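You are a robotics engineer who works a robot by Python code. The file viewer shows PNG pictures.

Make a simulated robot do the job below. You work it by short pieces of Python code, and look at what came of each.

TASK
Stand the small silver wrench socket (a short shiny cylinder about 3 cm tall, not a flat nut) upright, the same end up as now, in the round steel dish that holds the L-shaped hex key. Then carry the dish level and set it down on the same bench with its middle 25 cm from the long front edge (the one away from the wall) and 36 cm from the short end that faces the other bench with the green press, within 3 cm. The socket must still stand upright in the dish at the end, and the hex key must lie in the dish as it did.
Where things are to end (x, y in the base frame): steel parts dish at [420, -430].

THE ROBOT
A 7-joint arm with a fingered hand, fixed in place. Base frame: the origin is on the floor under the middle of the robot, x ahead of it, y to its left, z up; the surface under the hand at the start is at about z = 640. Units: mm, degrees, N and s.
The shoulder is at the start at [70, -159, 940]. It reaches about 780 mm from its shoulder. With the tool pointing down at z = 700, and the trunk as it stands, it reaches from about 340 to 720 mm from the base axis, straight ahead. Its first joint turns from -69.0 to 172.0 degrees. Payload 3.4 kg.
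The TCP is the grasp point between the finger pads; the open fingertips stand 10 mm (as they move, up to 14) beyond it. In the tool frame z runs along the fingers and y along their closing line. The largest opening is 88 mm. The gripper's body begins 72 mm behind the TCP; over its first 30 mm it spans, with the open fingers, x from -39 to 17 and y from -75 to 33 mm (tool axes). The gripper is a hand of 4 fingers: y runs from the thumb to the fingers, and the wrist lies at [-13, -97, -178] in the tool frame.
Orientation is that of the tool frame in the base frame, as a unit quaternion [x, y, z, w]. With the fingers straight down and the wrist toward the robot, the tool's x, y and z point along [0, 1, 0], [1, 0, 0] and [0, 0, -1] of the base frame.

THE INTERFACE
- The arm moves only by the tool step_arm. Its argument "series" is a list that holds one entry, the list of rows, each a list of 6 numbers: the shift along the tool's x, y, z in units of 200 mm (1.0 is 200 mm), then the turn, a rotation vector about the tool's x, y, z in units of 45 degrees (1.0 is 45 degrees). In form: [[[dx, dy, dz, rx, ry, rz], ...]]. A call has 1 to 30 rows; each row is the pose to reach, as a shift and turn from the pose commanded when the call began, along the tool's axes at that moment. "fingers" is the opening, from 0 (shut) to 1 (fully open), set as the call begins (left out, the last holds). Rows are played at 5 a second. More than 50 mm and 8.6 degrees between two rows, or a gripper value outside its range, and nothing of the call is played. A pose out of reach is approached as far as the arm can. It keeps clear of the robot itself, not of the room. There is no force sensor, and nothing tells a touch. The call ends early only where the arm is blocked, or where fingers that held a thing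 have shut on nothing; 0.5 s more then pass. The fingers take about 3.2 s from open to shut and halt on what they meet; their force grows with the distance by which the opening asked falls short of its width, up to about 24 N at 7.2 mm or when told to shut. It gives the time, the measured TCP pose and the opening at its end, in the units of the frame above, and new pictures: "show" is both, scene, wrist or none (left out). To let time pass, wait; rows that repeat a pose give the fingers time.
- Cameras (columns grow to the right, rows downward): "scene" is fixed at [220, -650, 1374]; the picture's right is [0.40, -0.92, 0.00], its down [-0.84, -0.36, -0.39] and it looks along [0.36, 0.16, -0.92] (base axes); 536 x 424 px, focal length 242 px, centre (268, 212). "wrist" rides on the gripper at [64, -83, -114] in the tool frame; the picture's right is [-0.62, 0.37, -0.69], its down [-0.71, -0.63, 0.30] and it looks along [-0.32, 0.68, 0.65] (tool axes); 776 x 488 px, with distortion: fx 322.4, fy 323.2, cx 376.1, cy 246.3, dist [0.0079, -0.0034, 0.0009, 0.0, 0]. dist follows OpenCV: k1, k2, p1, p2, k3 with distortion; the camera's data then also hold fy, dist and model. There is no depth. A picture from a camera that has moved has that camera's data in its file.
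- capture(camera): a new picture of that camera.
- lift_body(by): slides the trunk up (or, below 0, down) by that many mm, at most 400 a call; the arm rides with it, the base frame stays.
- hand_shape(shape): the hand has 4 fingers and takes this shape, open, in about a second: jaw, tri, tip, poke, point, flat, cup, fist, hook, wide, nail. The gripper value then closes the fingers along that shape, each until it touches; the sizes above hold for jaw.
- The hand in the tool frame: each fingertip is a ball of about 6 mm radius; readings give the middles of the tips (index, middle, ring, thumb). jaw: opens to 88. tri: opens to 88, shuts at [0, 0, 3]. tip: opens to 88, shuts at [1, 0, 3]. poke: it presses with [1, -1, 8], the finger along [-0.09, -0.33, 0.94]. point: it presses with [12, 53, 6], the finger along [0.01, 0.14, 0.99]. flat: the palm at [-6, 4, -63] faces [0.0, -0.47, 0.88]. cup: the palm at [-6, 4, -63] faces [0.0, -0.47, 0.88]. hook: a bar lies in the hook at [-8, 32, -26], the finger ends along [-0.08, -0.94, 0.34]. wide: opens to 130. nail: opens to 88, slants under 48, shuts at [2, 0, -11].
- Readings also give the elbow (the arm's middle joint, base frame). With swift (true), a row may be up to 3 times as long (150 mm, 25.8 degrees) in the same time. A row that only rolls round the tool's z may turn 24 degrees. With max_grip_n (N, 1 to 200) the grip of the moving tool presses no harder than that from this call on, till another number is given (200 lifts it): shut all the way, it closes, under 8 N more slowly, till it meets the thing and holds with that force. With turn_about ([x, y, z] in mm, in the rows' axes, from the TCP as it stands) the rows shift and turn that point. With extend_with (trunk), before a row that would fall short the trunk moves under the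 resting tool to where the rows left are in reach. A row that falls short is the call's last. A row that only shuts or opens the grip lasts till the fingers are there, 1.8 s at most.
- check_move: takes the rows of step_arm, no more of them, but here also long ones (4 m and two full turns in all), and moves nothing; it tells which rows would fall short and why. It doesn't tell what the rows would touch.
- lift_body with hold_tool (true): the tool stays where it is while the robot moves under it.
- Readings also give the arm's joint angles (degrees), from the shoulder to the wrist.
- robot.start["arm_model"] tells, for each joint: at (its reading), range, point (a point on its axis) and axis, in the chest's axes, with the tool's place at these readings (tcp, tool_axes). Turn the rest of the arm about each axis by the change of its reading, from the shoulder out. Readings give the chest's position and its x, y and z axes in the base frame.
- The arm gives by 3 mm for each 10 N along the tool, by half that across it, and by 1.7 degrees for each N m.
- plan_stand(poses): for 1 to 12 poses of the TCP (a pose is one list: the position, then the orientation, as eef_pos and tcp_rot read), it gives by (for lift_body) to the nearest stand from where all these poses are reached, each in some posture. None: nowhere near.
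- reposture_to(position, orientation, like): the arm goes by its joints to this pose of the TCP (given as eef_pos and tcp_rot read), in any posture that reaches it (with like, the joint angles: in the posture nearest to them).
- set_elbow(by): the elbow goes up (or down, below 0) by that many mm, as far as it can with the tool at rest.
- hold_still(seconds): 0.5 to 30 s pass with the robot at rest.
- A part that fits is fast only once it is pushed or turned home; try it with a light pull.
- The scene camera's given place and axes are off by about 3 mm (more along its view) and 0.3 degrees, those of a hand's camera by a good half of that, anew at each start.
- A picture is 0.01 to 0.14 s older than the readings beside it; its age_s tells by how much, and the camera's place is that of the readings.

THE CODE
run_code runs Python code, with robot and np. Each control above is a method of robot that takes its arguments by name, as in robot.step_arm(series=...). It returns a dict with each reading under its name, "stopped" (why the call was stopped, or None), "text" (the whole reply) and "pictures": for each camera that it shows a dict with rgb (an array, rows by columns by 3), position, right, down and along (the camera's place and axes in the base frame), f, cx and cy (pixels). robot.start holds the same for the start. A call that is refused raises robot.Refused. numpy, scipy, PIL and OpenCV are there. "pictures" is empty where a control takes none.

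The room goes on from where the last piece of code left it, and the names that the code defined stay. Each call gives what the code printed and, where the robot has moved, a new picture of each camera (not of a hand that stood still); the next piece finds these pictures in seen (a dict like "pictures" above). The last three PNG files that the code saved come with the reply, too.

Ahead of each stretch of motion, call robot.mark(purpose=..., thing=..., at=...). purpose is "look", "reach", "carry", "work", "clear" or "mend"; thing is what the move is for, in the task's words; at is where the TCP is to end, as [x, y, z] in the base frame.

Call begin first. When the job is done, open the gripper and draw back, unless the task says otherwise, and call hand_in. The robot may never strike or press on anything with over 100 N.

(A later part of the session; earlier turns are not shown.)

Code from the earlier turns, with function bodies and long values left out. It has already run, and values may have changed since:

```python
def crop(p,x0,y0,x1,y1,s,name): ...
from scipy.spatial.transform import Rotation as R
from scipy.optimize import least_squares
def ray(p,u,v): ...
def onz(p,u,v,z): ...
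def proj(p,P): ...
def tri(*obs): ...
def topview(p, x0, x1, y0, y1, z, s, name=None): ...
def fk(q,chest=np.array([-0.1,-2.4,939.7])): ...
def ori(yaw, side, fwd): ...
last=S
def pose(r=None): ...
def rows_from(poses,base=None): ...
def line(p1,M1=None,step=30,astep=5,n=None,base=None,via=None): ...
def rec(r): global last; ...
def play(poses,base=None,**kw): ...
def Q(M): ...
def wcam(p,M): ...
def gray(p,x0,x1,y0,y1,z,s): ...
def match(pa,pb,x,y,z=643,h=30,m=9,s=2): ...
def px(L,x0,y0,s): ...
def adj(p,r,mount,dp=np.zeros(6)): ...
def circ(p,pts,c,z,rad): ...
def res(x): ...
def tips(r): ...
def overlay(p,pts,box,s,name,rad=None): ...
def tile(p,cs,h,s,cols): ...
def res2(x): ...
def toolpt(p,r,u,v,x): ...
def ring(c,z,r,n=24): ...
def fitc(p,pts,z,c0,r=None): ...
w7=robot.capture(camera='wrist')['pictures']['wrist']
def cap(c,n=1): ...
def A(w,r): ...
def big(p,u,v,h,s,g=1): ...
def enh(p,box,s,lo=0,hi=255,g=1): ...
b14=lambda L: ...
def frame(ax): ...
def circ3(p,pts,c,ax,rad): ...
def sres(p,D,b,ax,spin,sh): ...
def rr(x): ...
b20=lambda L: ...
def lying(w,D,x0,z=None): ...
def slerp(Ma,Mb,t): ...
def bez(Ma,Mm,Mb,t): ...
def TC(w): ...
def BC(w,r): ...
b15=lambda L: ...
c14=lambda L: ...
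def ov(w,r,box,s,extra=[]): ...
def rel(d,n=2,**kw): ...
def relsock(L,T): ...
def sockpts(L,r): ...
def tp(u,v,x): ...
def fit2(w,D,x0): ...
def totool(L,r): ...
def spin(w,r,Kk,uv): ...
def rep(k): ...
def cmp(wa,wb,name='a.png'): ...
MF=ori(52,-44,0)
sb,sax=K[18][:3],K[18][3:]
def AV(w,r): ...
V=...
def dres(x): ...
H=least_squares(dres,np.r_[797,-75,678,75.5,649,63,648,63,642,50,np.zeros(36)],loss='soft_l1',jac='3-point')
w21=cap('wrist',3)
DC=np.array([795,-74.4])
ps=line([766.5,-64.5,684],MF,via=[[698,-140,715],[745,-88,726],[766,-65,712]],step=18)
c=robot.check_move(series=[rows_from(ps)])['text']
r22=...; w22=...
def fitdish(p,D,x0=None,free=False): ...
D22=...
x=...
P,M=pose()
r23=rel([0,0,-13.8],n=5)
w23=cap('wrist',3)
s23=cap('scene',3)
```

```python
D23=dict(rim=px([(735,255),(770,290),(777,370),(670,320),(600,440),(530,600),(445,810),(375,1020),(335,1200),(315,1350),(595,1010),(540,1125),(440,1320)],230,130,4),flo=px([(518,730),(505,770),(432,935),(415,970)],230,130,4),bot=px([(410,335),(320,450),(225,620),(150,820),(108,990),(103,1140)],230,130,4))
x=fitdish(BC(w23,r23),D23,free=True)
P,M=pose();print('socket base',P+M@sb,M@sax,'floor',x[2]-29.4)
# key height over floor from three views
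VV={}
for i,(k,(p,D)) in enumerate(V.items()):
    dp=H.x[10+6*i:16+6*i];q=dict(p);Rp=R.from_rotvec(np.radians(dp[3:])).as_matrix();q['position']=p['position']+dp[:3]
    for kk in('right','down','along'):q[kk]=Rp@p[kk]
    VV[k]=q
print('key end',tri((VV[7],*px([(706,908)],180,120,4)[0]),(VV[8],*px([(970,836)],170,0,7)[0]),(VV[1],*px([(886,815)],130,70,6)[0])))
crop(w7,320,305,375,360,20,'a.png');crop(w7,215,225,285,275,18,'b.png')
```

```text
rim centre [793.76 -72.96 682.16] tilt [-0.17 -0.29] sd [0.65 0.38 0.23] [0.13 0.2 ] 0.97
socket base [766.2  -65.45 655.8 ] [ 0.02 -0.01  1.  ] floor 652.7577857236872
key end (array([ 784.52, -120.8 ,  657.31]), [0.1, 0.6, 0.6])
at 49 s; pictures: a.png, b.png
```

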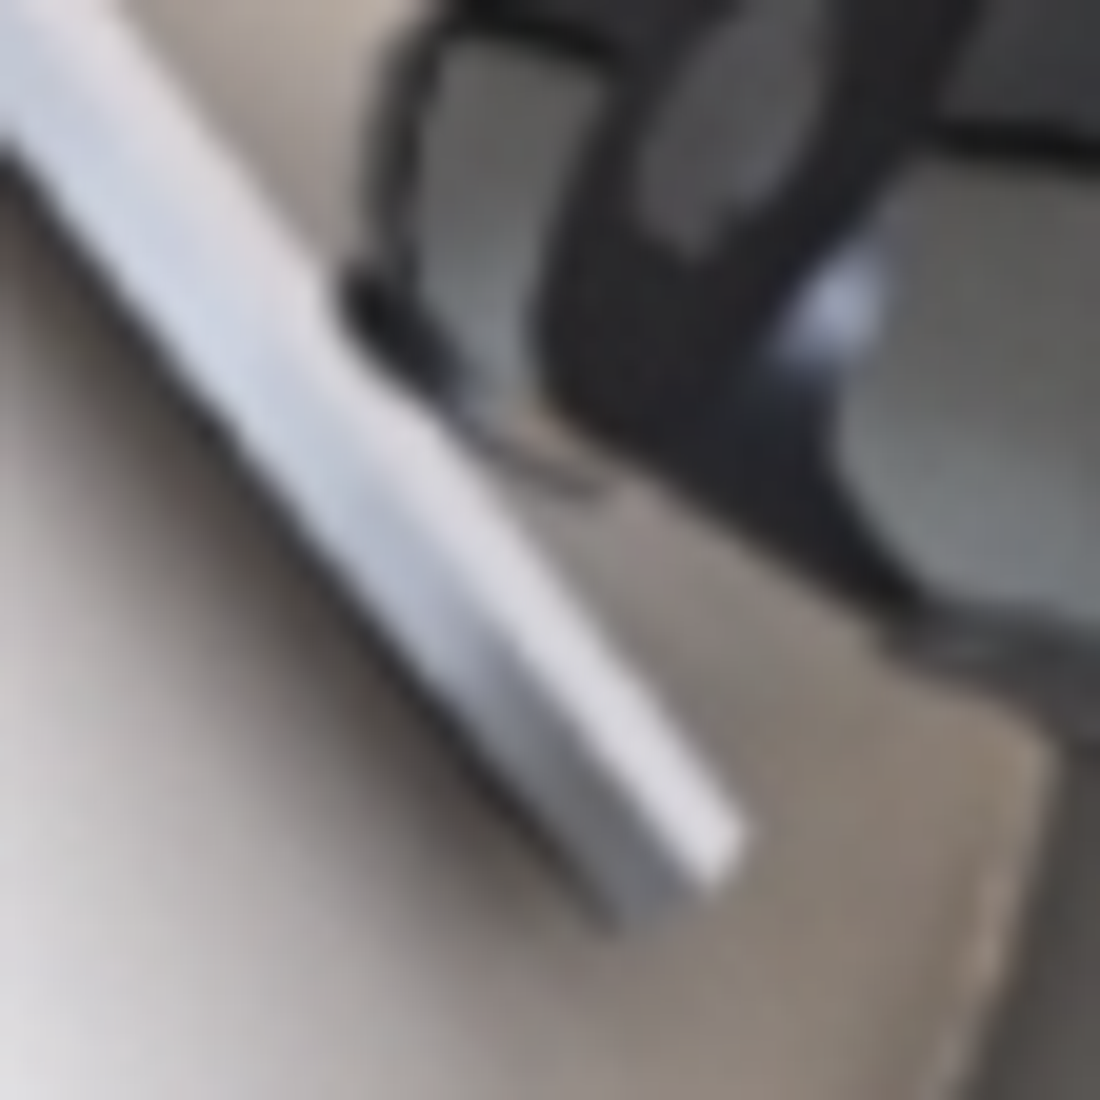

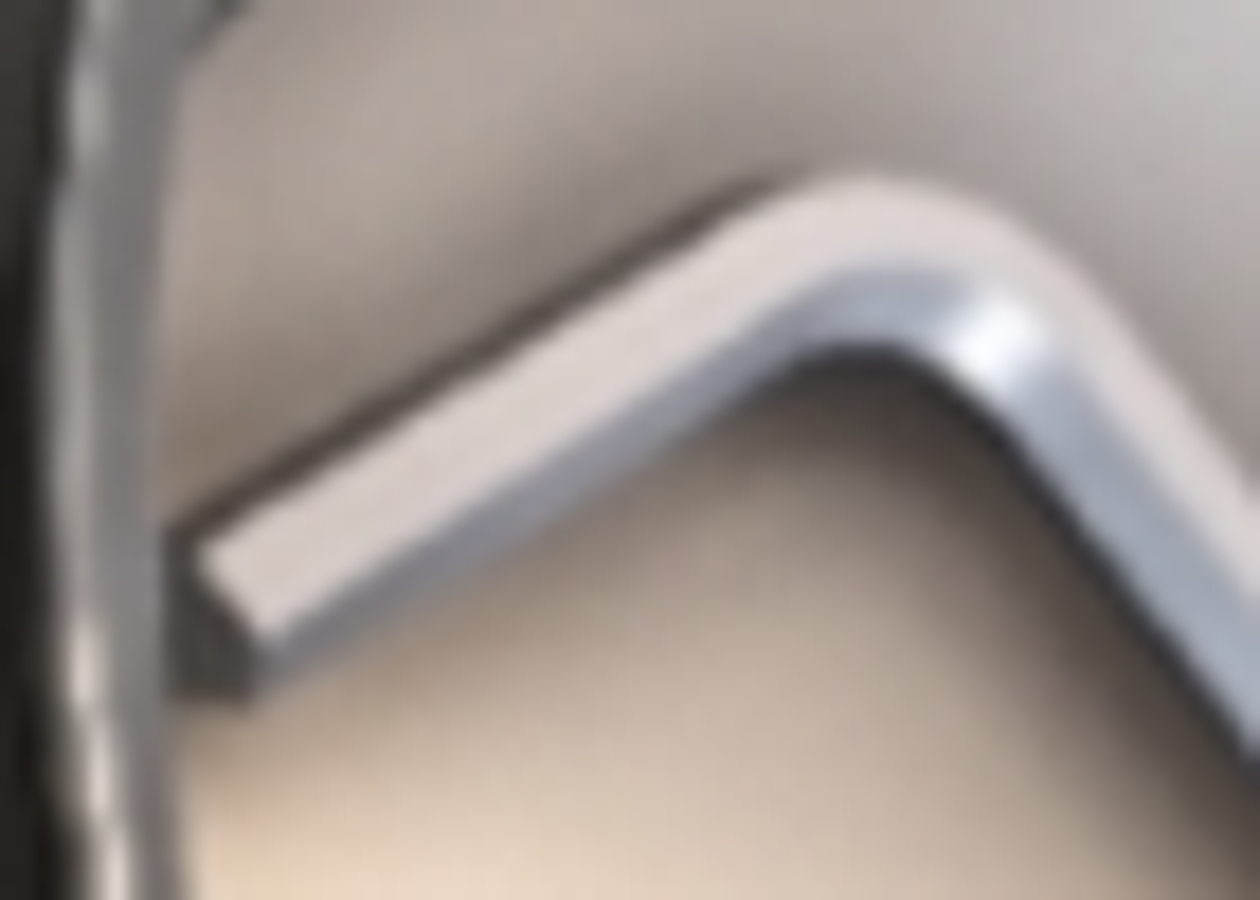

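```python
robot.mark(purpose="clear",thing="small silver wrench socket",at=[735,-75,725])
rel([0,0,3.0],n=2)
r24=rec(robot.step_arm(series=[[[0]*6]*2],fingers=33/88))
w24=cap('wrist',3);cmp(w23,w24)
s24=cap('scene',3);crop(s24,150,70,220,130,16,'b.png')
```

```text
time: 49.6
eef_pos: [766.4, -63.9, 673.4]
tcp_rot: [0.302, 0.876, -0.122, 0.356]
gripper_width: 22.6
shape: tip
fingertips: [[-0.4, 15.1, 2.6], [-6.4, -1.7, -48.6], [-22.2, -4.0, -55.2], [-0.4, -15.1, 1.9]]
joint angles: [108.4, -20.5, -27.8, 43.0, -114.9, 19.2, 86.1]
elbow: [329.6, -73.6, 877.3]
joints allow a turn about the tool's z of: [80.0, -10.0]
trunk travel left (down, up): [-442.0, 398.0]
chest position: [0.6, -1.2, 820.9]
chest axes: [[1.0, 0.0, -0.0007], [0.0, 1.0, 0.0004], [0.0007, -0.0004, 1.0]]
time: 51.0
eef_pos: [766.1, -63.5, 673.4]
tcp_rot: [0.303, 0.876, -0.122, 0.356]
gripper_width: 33.8
shape: tip
fingertips: [[0.0, 22.1, 3.7], [-7.2, -3.0, -40.5], [-20.5, -6.6, -47.6], [0.1, -23.2, 2.1]]
joint angles: [108.6, -20.6, -27.6, 43.3, -114.8, 19.2, 85.9]
elbow: [331.1, -72.6, 881.1]
joints allow a turn about the tool's z of: [80.0, -10.0]
trunk travel left (down, up): [-442.0, 398.0]
chest position: [0.9, -1.2, 820.9]
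chest axes: [[1.0, 0.0, -0.0011], [0.0, 1.0, 0.0005], [0.0011, -0.0005, 1.0]]
at 51 s; pictures: scene, wrist, a.png, b.png
```

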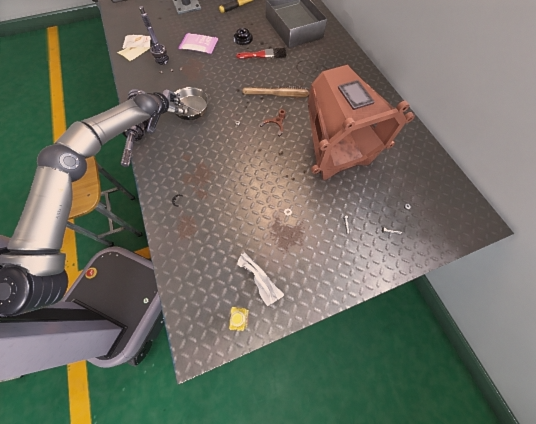

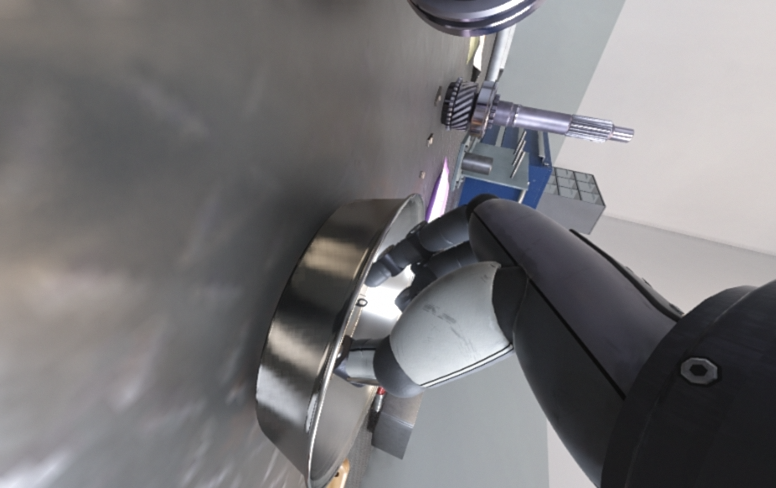

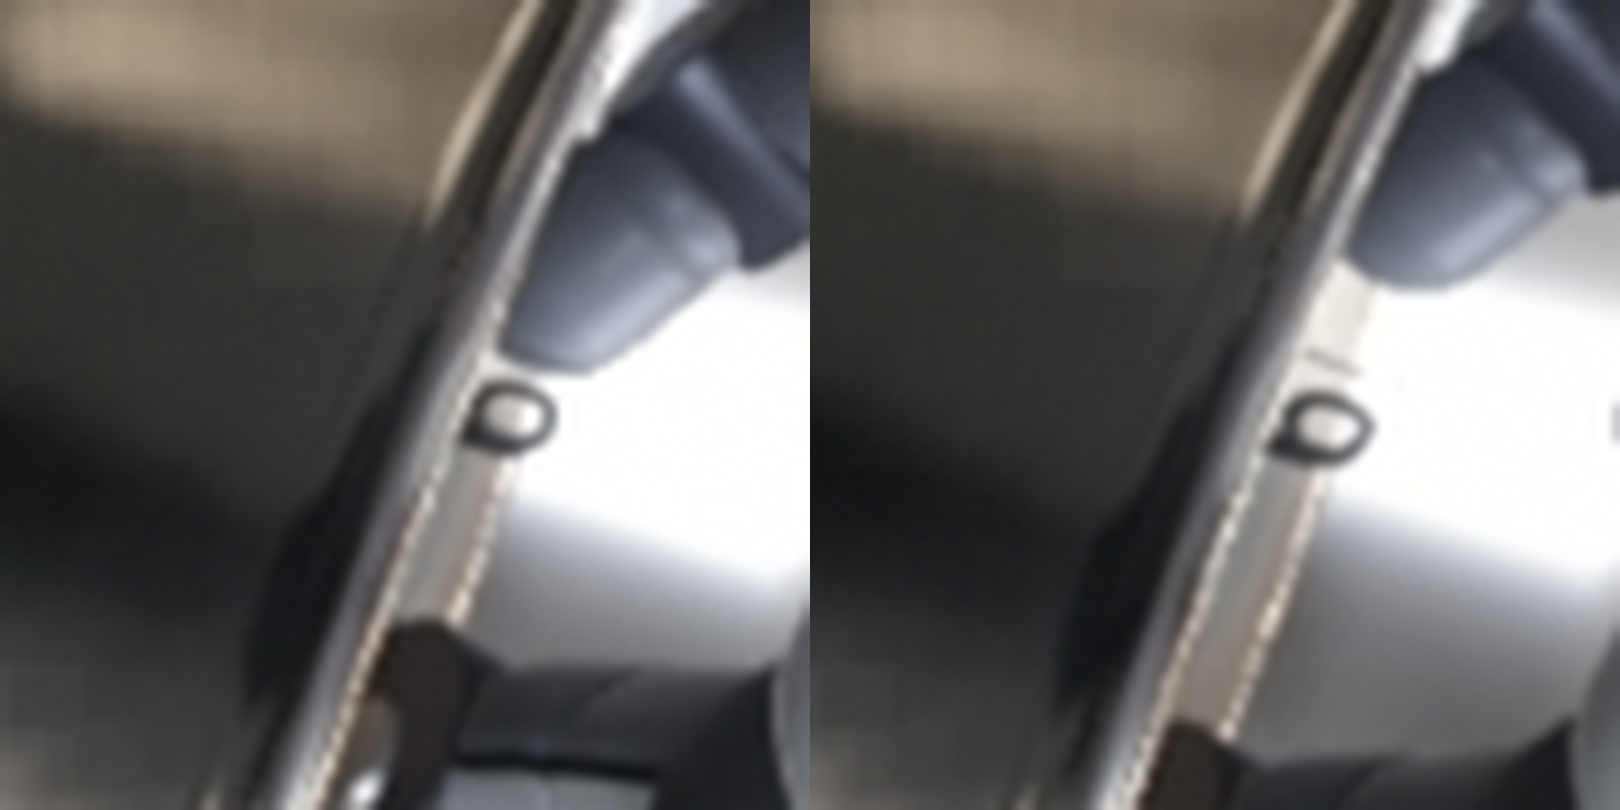

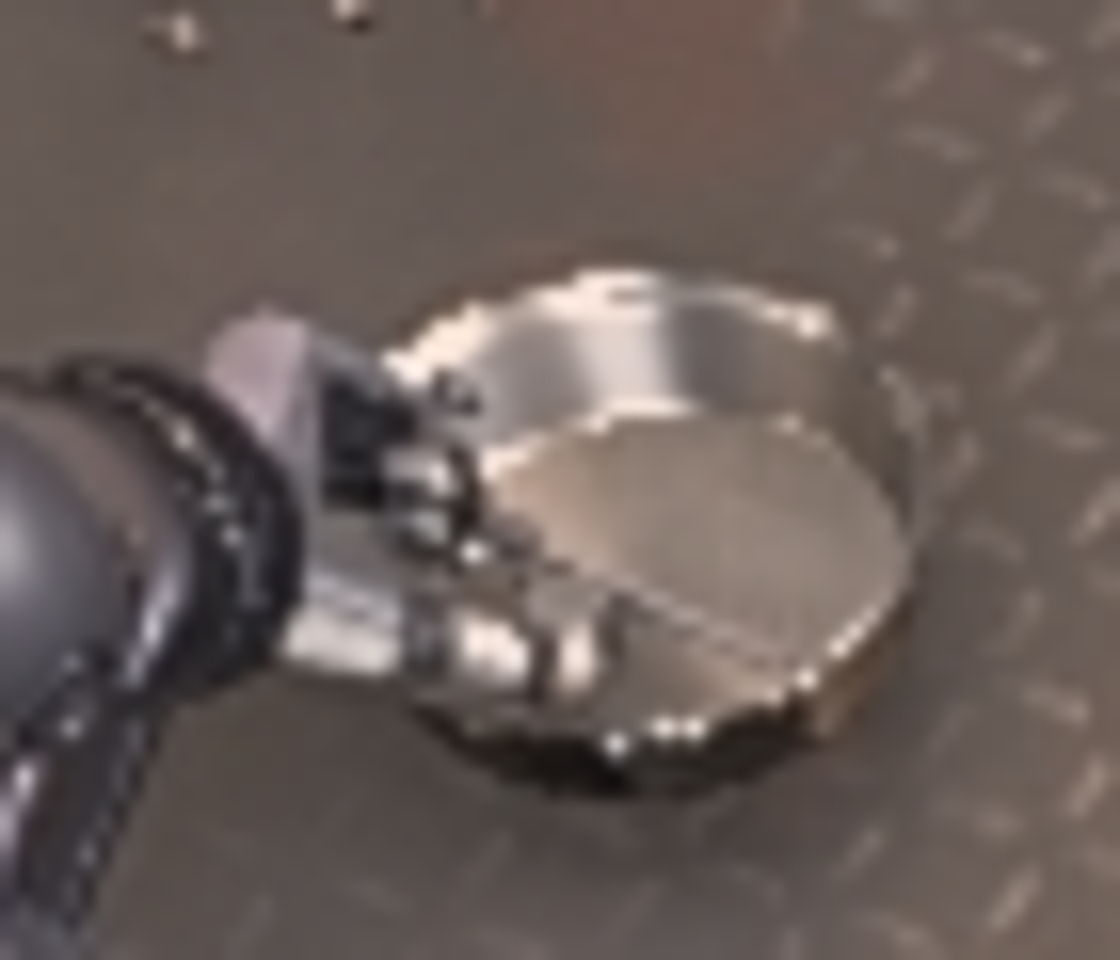

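```python
DC=np.array([794.3,-73.8]);PIN=np.array([0,0,2.7]);yaw0=10;FT=40
def grasp_pose(c,yaw,f,up=0,along=0,zmid=660.8,rad=67.3):
    d=np.array([np.cos(np.radians(yaw)),np.sin(np.radians(yaw)),0]);M=ori(yaw,0,f)
    mid=np.r_[c,zmid+up]-rad*d+along*(np.array([0,0,np.cos(np.radians(18))])-np.sin(np.radians(18))*d)
    return mid-M@PIN,M
pre,MG=grasp_pose(DC,yaw0,FT,along=50)
P,M=pose()
pp=line(pre,M,via=[P+[0,0,45],P+[-15,-8,62],pre+[0,0,15]],n=17)
ps=[]
for i,(p,_) in enumerate(pp):
    t=np.clip((i+1-3)/14,0,1);ps.append((p,slerp(M,MG,3*t*t-2*t**3)))
T=np.array(last['fingertips'])[[0,3]]
for p,Mi in ps:
    q=p+T@Mi.T;print(p,'rim',np.hypot(np.hypot(*(q[:,:2]-DC).T)-75,q[:,2]-681),'sock',np.hypot(*(q[:,:2]-[766,-65.5]).T),q[:,2])
rest=[grasp_pose(DC,yaw0,FT),grasp_pose(DC,yaw0,FT+4,up=25)]+[grasp_pose(DC+t*(np.array([420,-430])-DC),yaw0-20*t,FT+4,up=25) for t in np.linspace(.125,1,8)]+[grasp_pose([420,-430],yaw0-20,FT+4)]
print(robot.check_move(series=[rows_from(ps+rest)])['text'])
```

```text
[766.1  -63.5  674.41] rim [46.96 33.66] sock [23.78 21.57] [671.8  672.79]
[766.06 -63.52 677.29] rim [46.48 33.04] sock [23.74 21.61] [674.68 675.67]
[765.88 -63.61 681.77] rim [46.09 32.42] sock [23.55 21.79] [679.17 680.15]
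[765.42 -63.85 687.61] rim [46.35 32.17] sock [23.09 22.25] [685.26 685.68]
[764.42 -64.36 694.49] rim [47.92 32.35] sock [22.09 23.22] [692.89 691.7 ]
[762.53 -65.29 702.03] rim [51.08 32.9 ] sock [20.16 25.06] [701.57 697.96]
[759.3  -66.86 709.68] rim [55.42 33.52] sock [16.77 28.27] [710.64 704.  ]
[754.28 -69.24 716.52] rim [59.6  33.73] sock [11.62 33.34] [719.08 709.05]
[747.56 -72.35 721.48] rim [61.92 33.19] sock [ 5.97 40.21] [725.71 712.19]
[739.89 -75.84 724.04] rim [61.74 32.15] sock [ 7.88 48.04] [729.9 713. ]
[732.19 -79.28 724.44] rim [59.66 31.23] sock [15.63 55.81] [731.79 711.82]
[725.12 -82.4  723.19] rim [56.5  30.83] sock [23.58 62.83] [731.82 709.26]
[719.14 -85.01 720.77] rim [52.84 30.87] sock [30.58 68.62] [730.43 705.81]
[714.65 -86.95 717.57] rim [49.02 30.9 ] sock [36.02 72.83] [728.01 701.88]
[712.02 -88.08 714.14] rim [45.45 30.41] sock [39.39 75.12] [725.1  697.97]
[711.17 -88.44 711.43] rim [42.87 29.46] sock [40.69 75.67] [722.7 695. ]
[711.1  -88.47 710.42] rim [41.96 28.94] sock [40.9 75.6] [721.79 693.9 ]
every row is in reach
fingertips at the last pose, as now bent (base frame): [[371.0, -423.0, 678.0], [323.0, -422.0, 692.0], [314.0, -434.0, 695.0], [338.0, -418.0, 647.0]]
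at 51 s; pictures: scene, wrist
```

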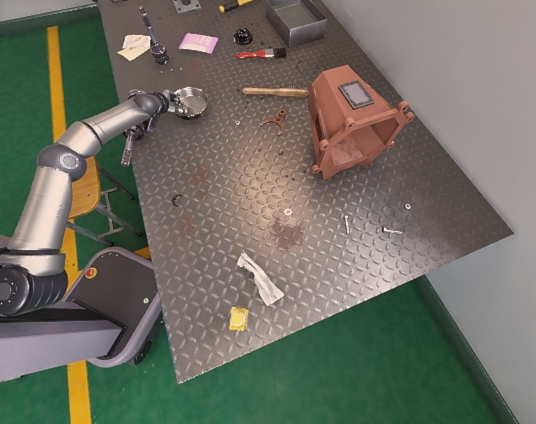

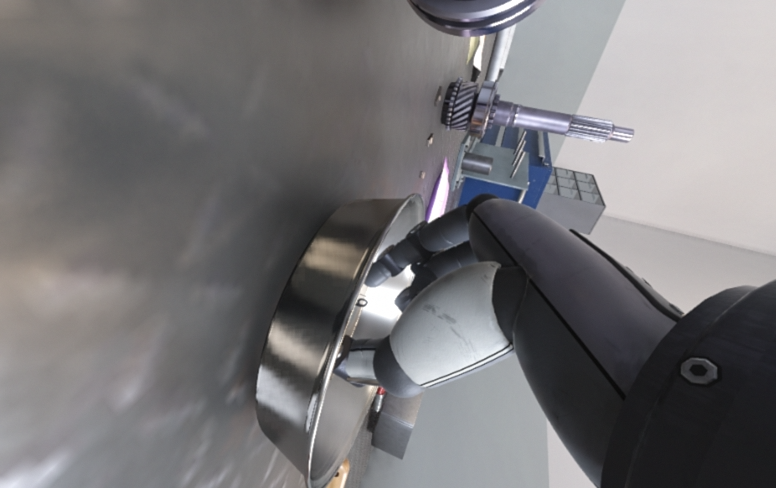

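```python
robot.mark(purpose="reach",thing="round steel dish",at=list(map(float,grasp_pose(DC,yaw0,FT)[0])))
play(ps)
r25=rec(robot.hand_shape(shape='tri'))
w25=cap('wrist',3);s25=cap('scene',3);crop(s25,150,70,220,130,16,'b.png')
crop(w25,200,220,420,440,6,'c.png')
```

```text
time: 55.2
eef_pos: [712.6, -91.0, 709.7]
tcp_rot: [0.604, 0.721, 0.258, 0.219]
gripper_width: 33.9
shape: tip
fingertips: [[0.0, 22.1, 3.7], [-7.2, -3.0, -40.5], [-20.5, -6.6, -47.6], [0.1, -23.2, 2.1]]
joint angles: [129.1, -10.4, -6.5, 85.1, -14.8, 34.5, 21.9]
elbow: [300.5, -111.7, 970.9]
joints allow a turn about the tool's z of: [20.0, -100.0]
trunk travel left (down, up): [-442.0, 398.0]
chest position: [0.8, -1.4, 820.5]
chest axes: [[1.0, 0.0, -0.0009], [0.0, 1.0, 0.0007], [0.0009, -0.0007, 1.0]]
time: 56.1
eef_pos: [712.6, -90.8, 709.9]
tcp_rot: [0.604, 0.721, 0.258, 0.219]
gripper_width: 79.9
shape: tri
fingertips: [[7.4, 46.6, 2.6], [-7.2, 44.5, 4.3], [-20.5, -6.6, -47.6], [0.2, -48.6, 0.9]]
joint angles: [129.2, -10.4, -6.5, 85.1, -14.8, 34.5, 22.0]
elbow: [300.5, -111.7, 970.9]
trunk travel left (down, up): [-442.0, 398.0]
chest position: [0.8, -1.4, 820.5]
chest axes: [[1.0, 0.0, -0.0009], [0.0, 1.0, 0.0007], [0.0009, -0.0007, 1.0]]
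at 59 s; pictures: scene, wrist, b.png, c.png
```

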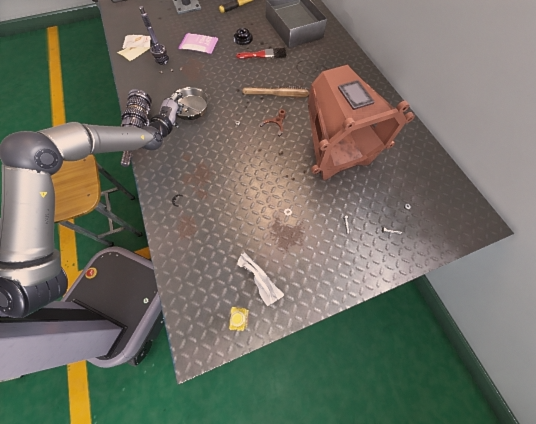

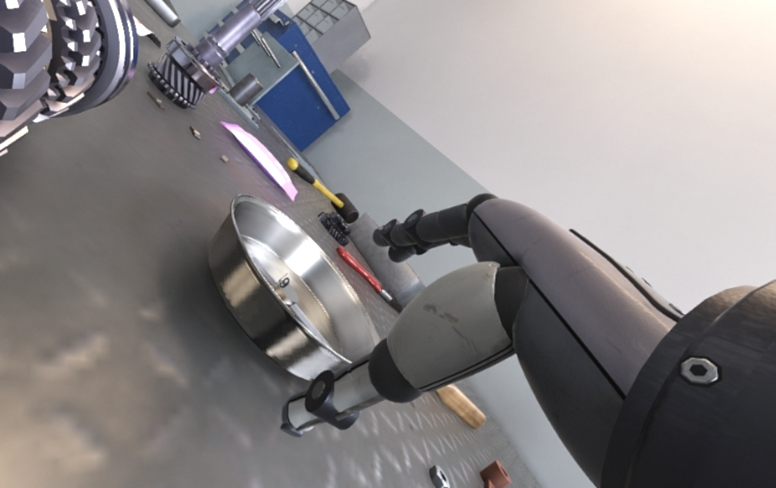

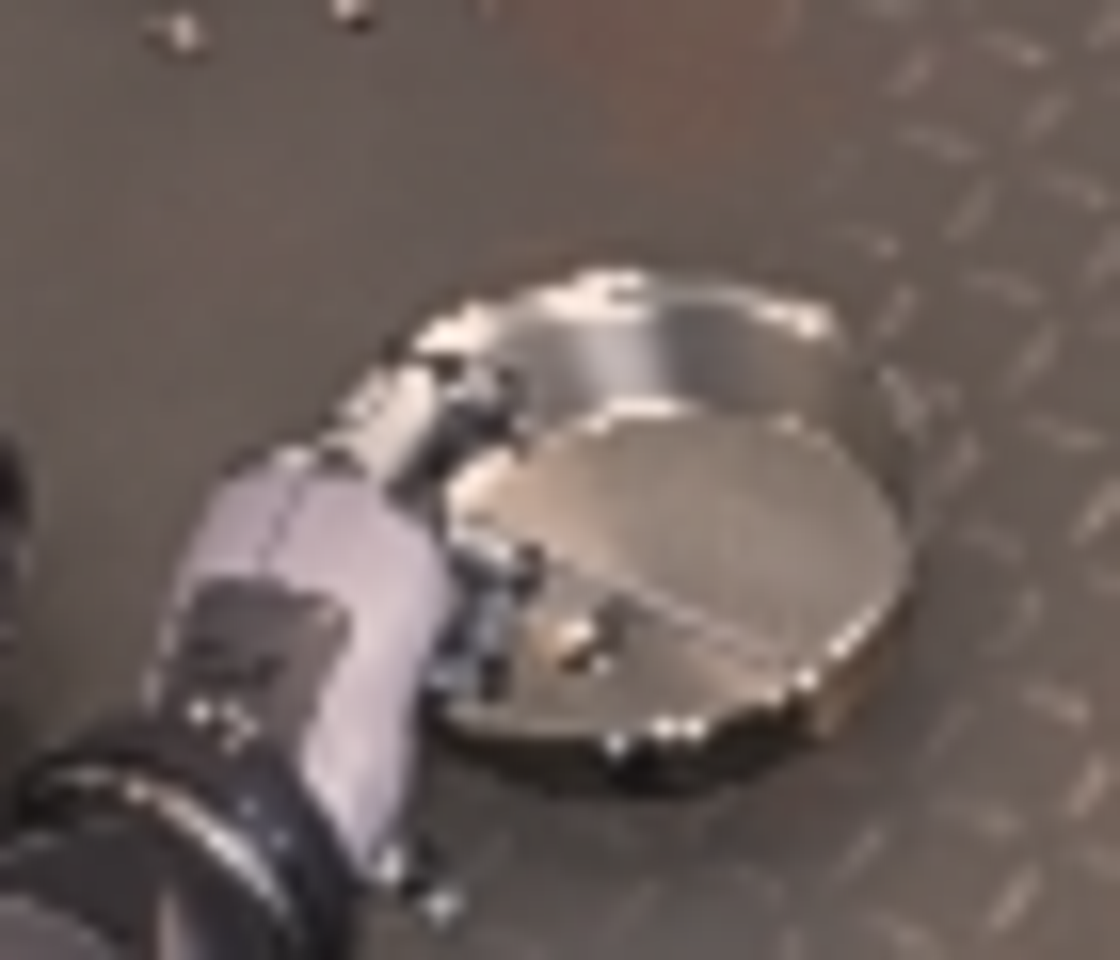

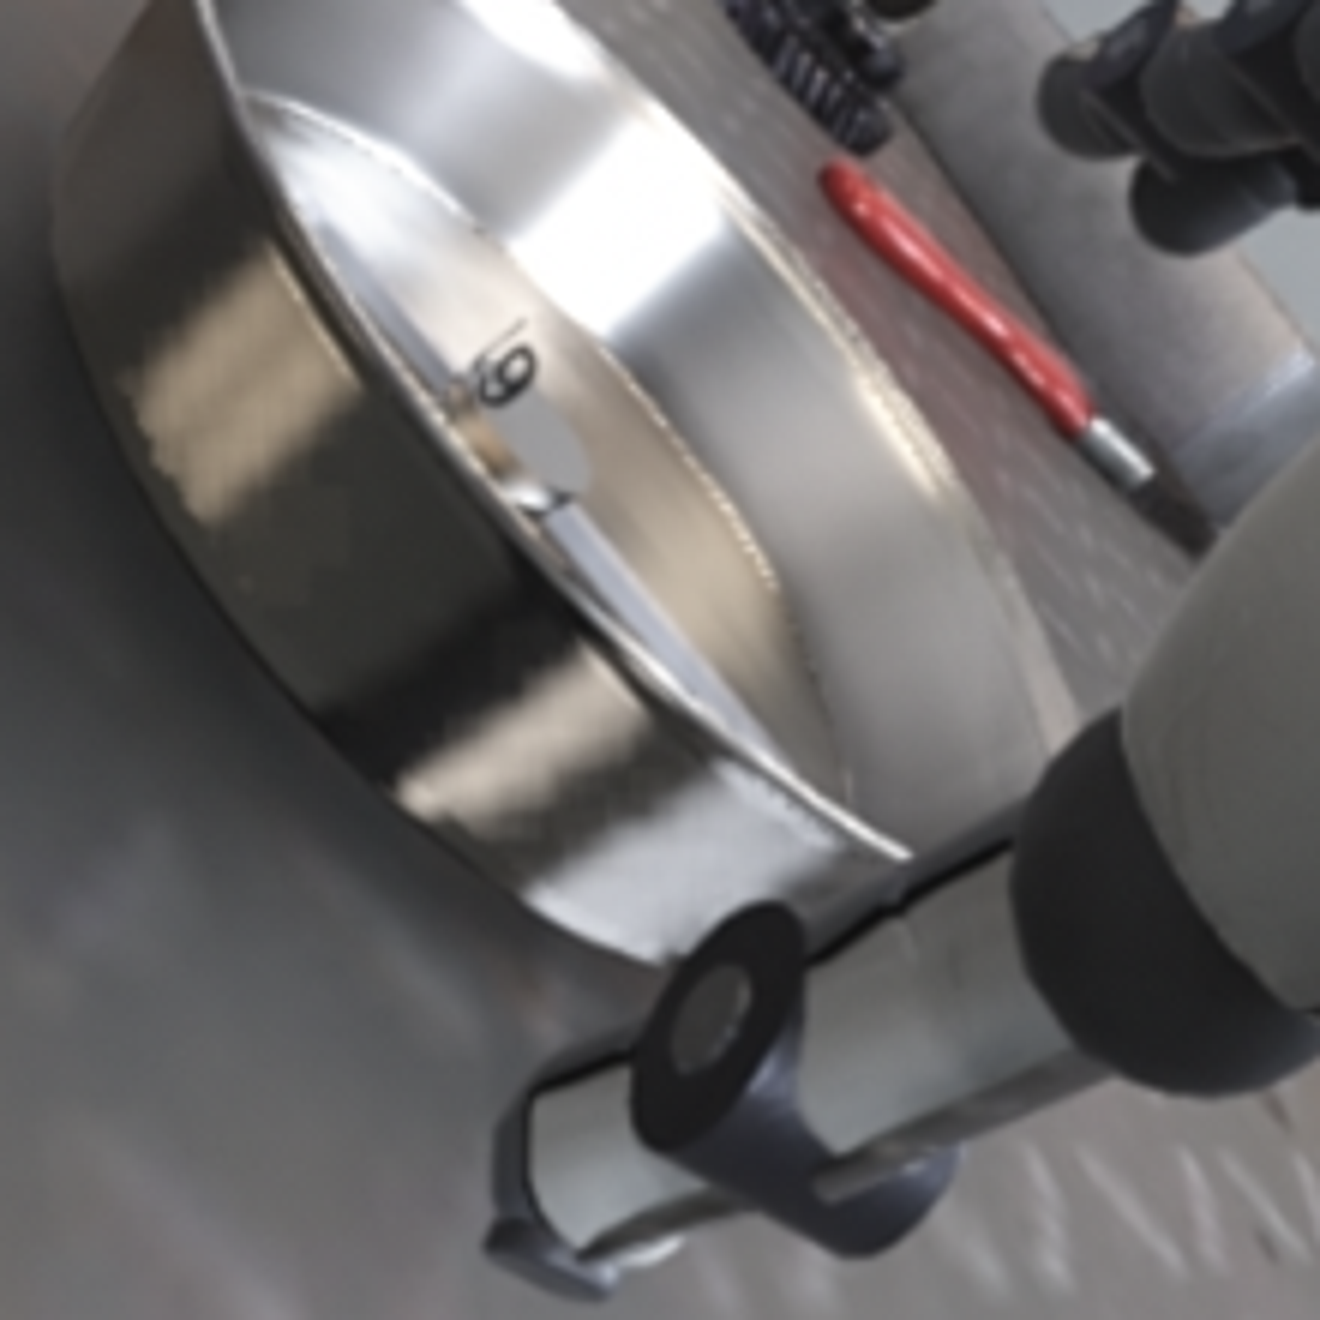

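```python
e6=lambda L:px(L,200,220,6)
D25=dict(rim=np.vstack([e6([(200,10),(255,160),(340,320),(470,480),(600,622),(740,752),(895,858),(565,15),(700,170),(850,350),(980,525),(1070,700)]),[(231,205),(240,194.5),(255,196.5)]]),flo=e6([(260,95),(340,130),(440,195),(600,340),(700,470),(770,580),(848,780)]),bot=e6([(52,220),(90,380),(180,555),(310,720),(430,830),(530,912),(640,965)]))
x=fitdish(BC(w25,r25),D25,free=True)
stp=e6([(487,372),(530,385),(570,425),(592,465),(585,490),(555,488),(515,455),(480,410)])
for z in(666,669,672):print(z,fitc(BC(w25,r25),stp,z,(766,-65)))
DC=.5*(DC+x[:2]);zr=.5*(681+x[2]);print(DC,zr)
zm=zr-20.2
p,MG=grasp_pose(DC,yaw0,FT,along=27,zmid=zm)
r26=play(line(p,MG,n=13),fingers=19/88,max_grip_n=200)
w26=cap('wrist',3);print(tips(r26),p)
crop(w26,220,160,460,400,5,'c.png')
```

```text
rim centre [795.25 -75.33 681.28] tilt [-0.49 -0.38] sd [0.9  0.27 0.38] [0.16 0.17] 1.12
666 (array([668.74, -71.03, 108.96]), np.float64(3.8424572099427032))
669 (array([769.72, -69.13,   8.57]), np.float64(0.46513311353380754))
672 (array([761.69, -68.39,   8.23]), np.float64(0.4651331135456823))
[794.78 -74.56] 681.1381548148526
time: 65.3
eef_pos: [717.5, -86.4, 688.7]
tcp_rot: [0.604, 0.72, 0.26, 0.22]
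gripper_width: 21.0
shape: tri
fingertips: [[6.7, 15.4, 2.6], [-7.7, 15.0, 3.2], [-20.5, -6.6, -47.6], [0.0, -17.0, 2.8]]
joint angles: [125.1, -10.8, -7.0, 82.6, -12.8, 36.3, 20.8]
elbow: [311.9, -108.7, 954.4]
joints allow a turn about the tool's z of: [20.0, -100.0]
trunk travel left (down, up): [-442.0, 398.0]
chest position: [0.8, -1.4, 820.5]
chest axes: [[1.0, 0.0, -0.001], [0.0, 1.0, 0.0007], [0.001, -0.0007, 1.0]]
[[ 729.62  -77.45  696.55]
 [ 732.19  -91.62  695.87]
 [ 686.   -112.65  721.08]
 [ 706.42  -88.38  675.66]] [718.57 -88.   688.69]
at 65 s; pictures: scene, wrist, c.png
```

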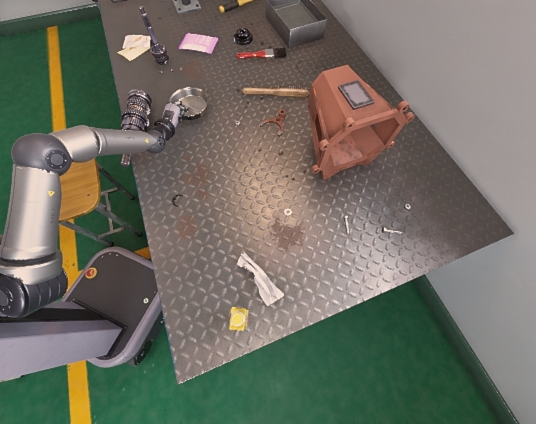

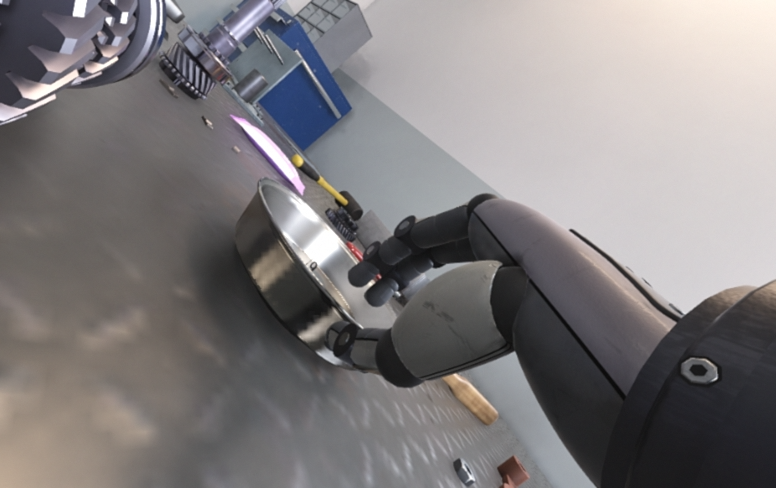

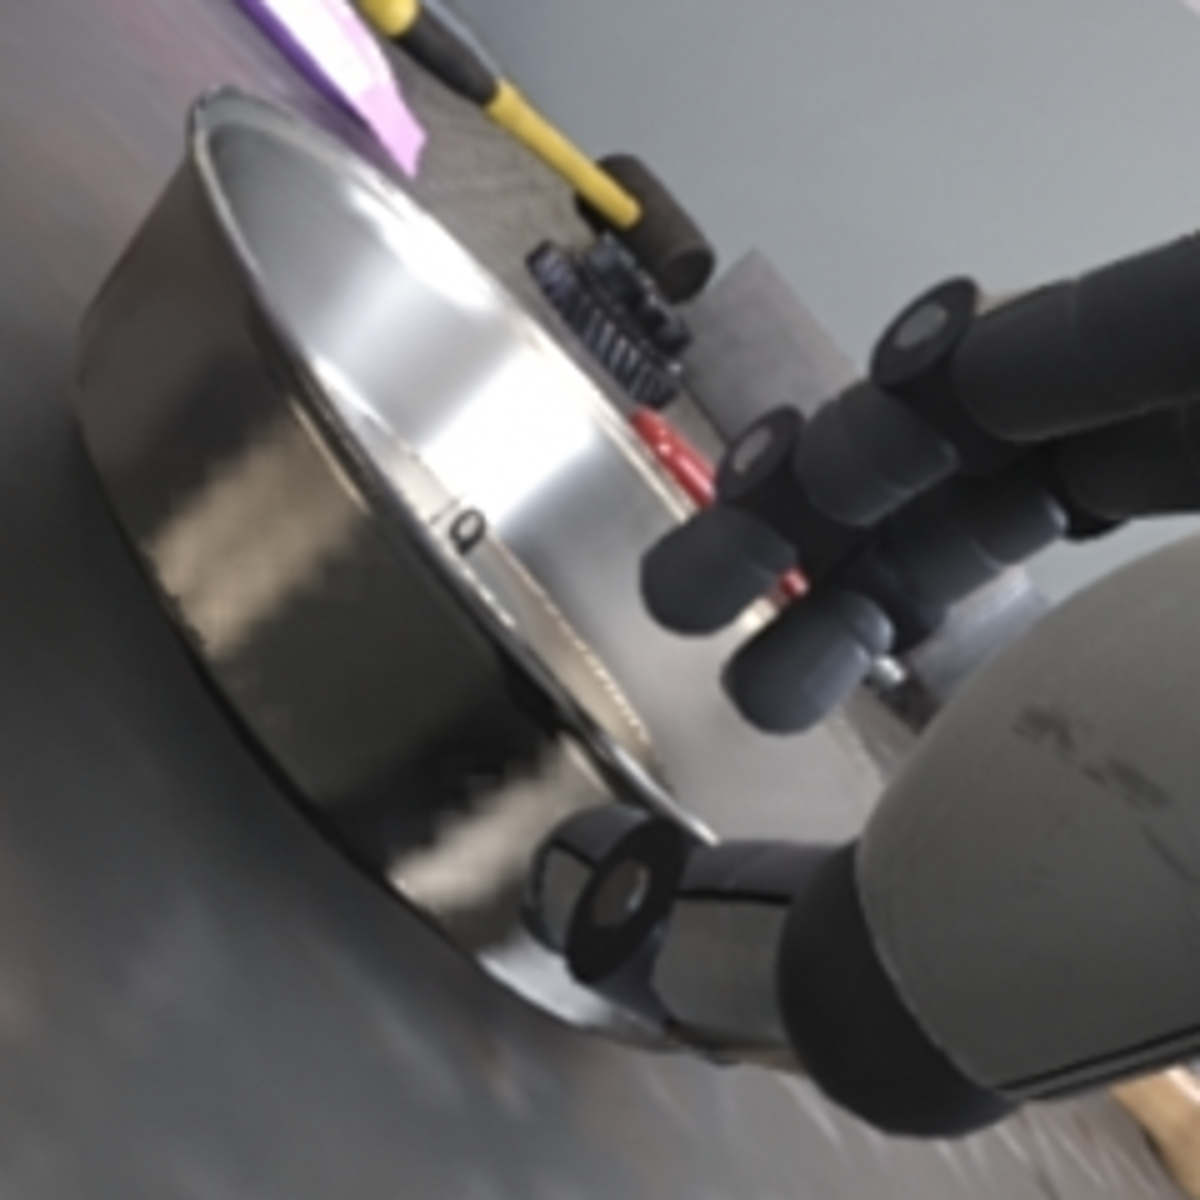

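```python
p,MG=grasp_pose(DC,yaw0,FT,zmid=zm)
r27=play(line(p,MG,n=6))
w27=cap('wrist',3);T=tips(r27);print(T,p,np.hypot(*(T[:,:2]-DC).T))
crop(w27,250,140,490,380,5,'c.png')
s27=cap('scene',3);crop(s27,150,70,220,130,16,'b.png')
```

```text
time: 66.8
eef_pos: [727.4, -86.0, 664.4]
tcp_rot: [0.603, 0.719, 0.265, 0.221]
gripper_width: 21.0
shape: tri
fingertips: [[6.7, 15.4, 2.6], [-7.7, 15.0, 3.2], [-20.5, -6.6, -47.6], [0.0, -17.0, 2.8]]
joint angles: [119.6, -10.5, -7.5, 77.8, -11.6, 37.2, 19.8]
elbow: [324.7, -110.3, 930.7]
joints allow a turn about the tool's z of: [30.0, -90.0]
trunk travel left (down, up): [-442.0, 398.0]
chest position: [0.9, -1.4, 820.5]
chest axes: [[1.0, 0.0, -0.001], [0.0, 1.0, 0.0007], [0.001, -0.0007, 1.0]]
[[ 739.44  -77.07  672.41]
 [ 742.04  -91.23  671.67]
 [ 695.68 -112.51  696.35]
 [ 716.43  -87.92  651.25]] [726.79 -86.55 663.01] [ 55.39  55.31 106.11  79.48]
at 67 s; pictures: scene, wrist, c.png, b.png
```

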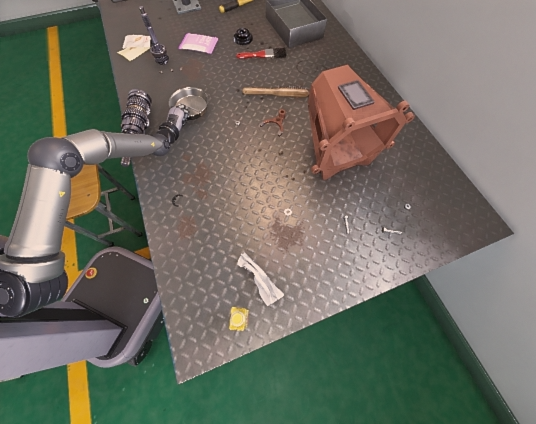

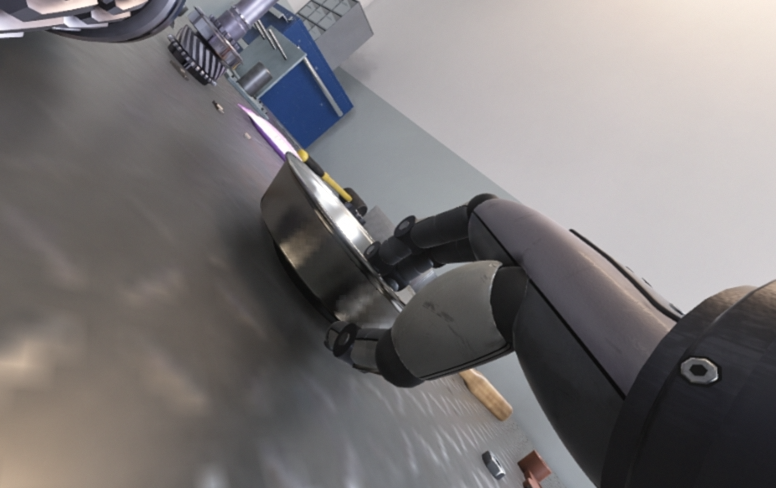

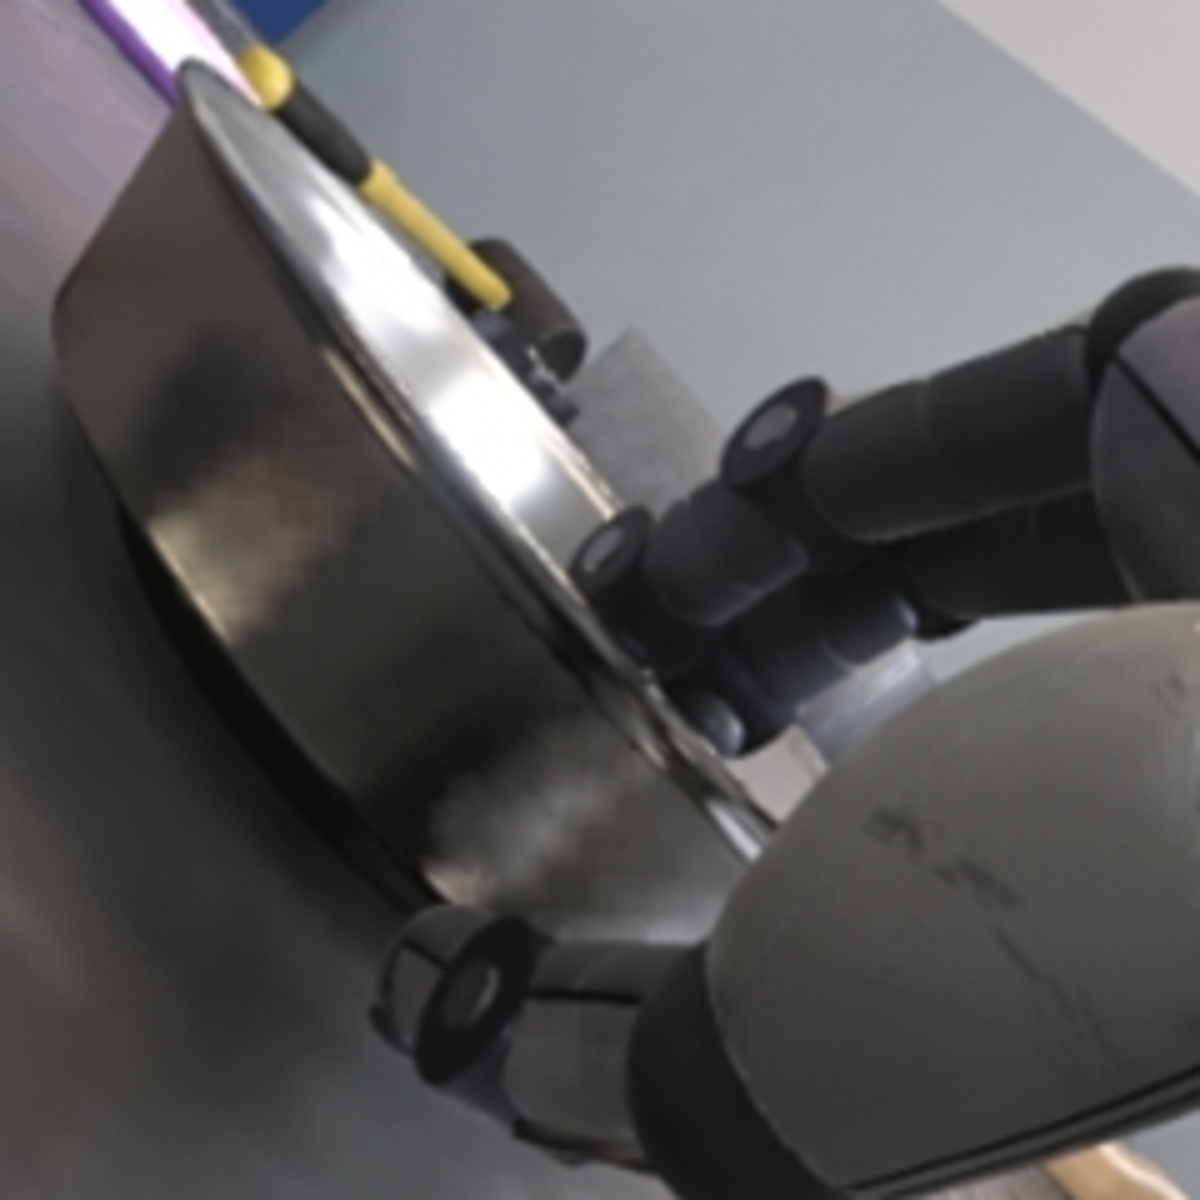

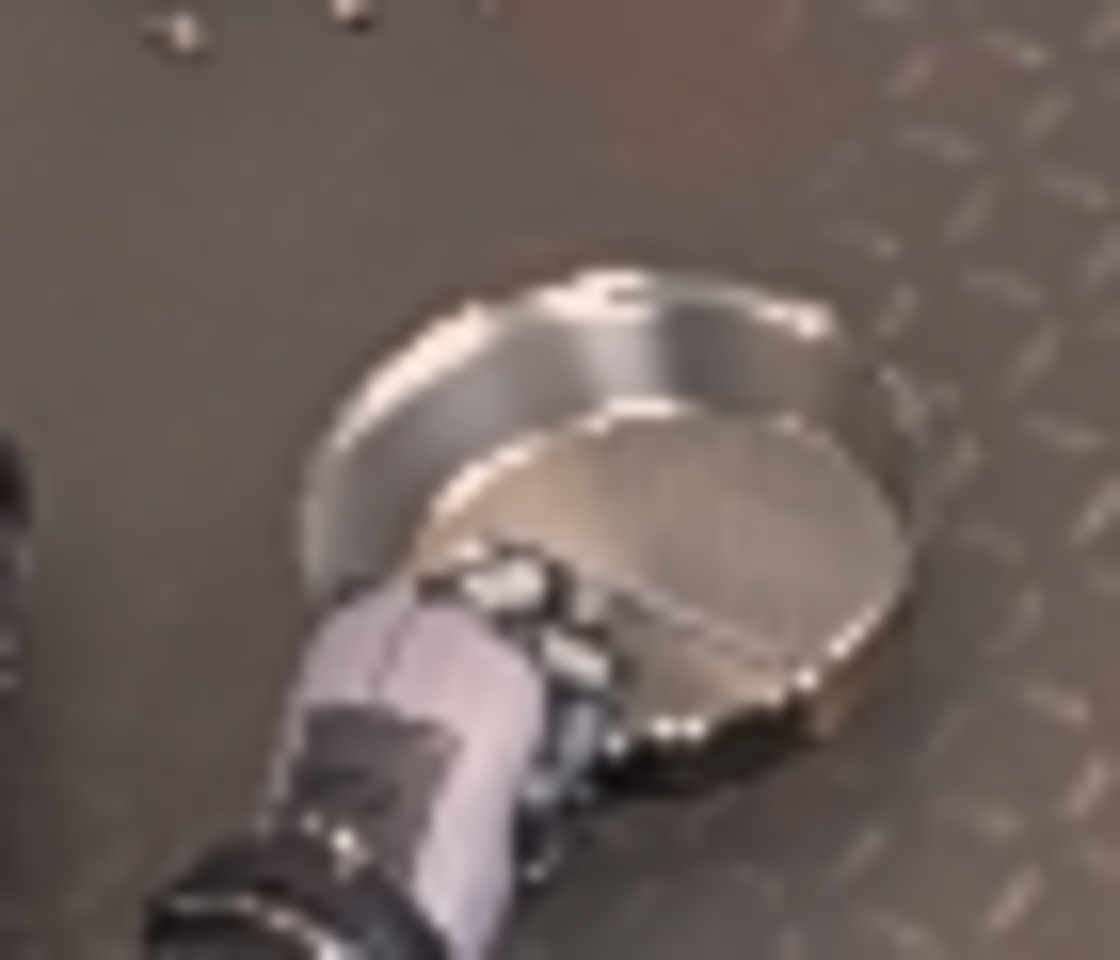

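```python
e5=lambda L:px(L,250,140,5)
D27=dict(rim=e5([(180,72),(195,60),(250,98),(340,185),(440,290),(540,410),(615,505),(205,140),(290,280),(400,420),(520,555),(640,690),(760,825)]),bot=e5([(53,330),(90,440),(160,560),(250,690),(350,805),(435,895)]))
X27=fitdish(BC(w27,r27),D27,free=True)
r28=rec(robot.step_arm(series=[[[0]*6]*4],fingers=0))
w28=cap('wrist',3);T=tips(r28);print(T,np.hypot(*(T[:,:2]-DC).T))
crop(w28,250,140,490,380,5,'c.png')
s28=cap('scene',3);crop(s28,150,70,220,130,16,'b.png')
```

```text
rim centre [797.17 -72.93 682.07] tilt [-1.03 -0.23] sd [1.53 0.66 0.4 ] [0.23 0.33] 1.04
time: 69.2
eef_pos: [727.3, -86.2, 663.9]
tcp_rot: [0.604, 0.719, 0.263, 0.22]
gripper_width: 0.1
shape: tri
fingertips: [[8.6, 2.3, 1.4], [-6.1, 3.8, 3.3], [-21.6, -6.2, -54.6], [1.6, -6.2, 1.8]]
joint angles: [119.6, -10.5, -7.5, 77.8, -11.6, 37.0, 19.8]
elbow: [324.7, -110.3, 930.7]
joints allow a turn about the tool's z of: [30.0, -90.0]
trunk travel left (down, up): [-442.0, 398.0]
chest position: [0.7, -0.5, 819.9]
chest axes: [[1.0, -0.0001, -0.0011], [0.0001, 1.0, 0.0008], [0.0011, -0.0008, 1.0]]
[[ 728.43  -77.27  664.32]
 [ 733.31  -91.34  663.82]
 [ 691.72 -114.43  701.63]
 [ 723.49  -85.24  658.53]] [ 66.4   63.71 110.5   72.08]
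at 69 s; pictures: scene, wrist, c.png, b.png
```

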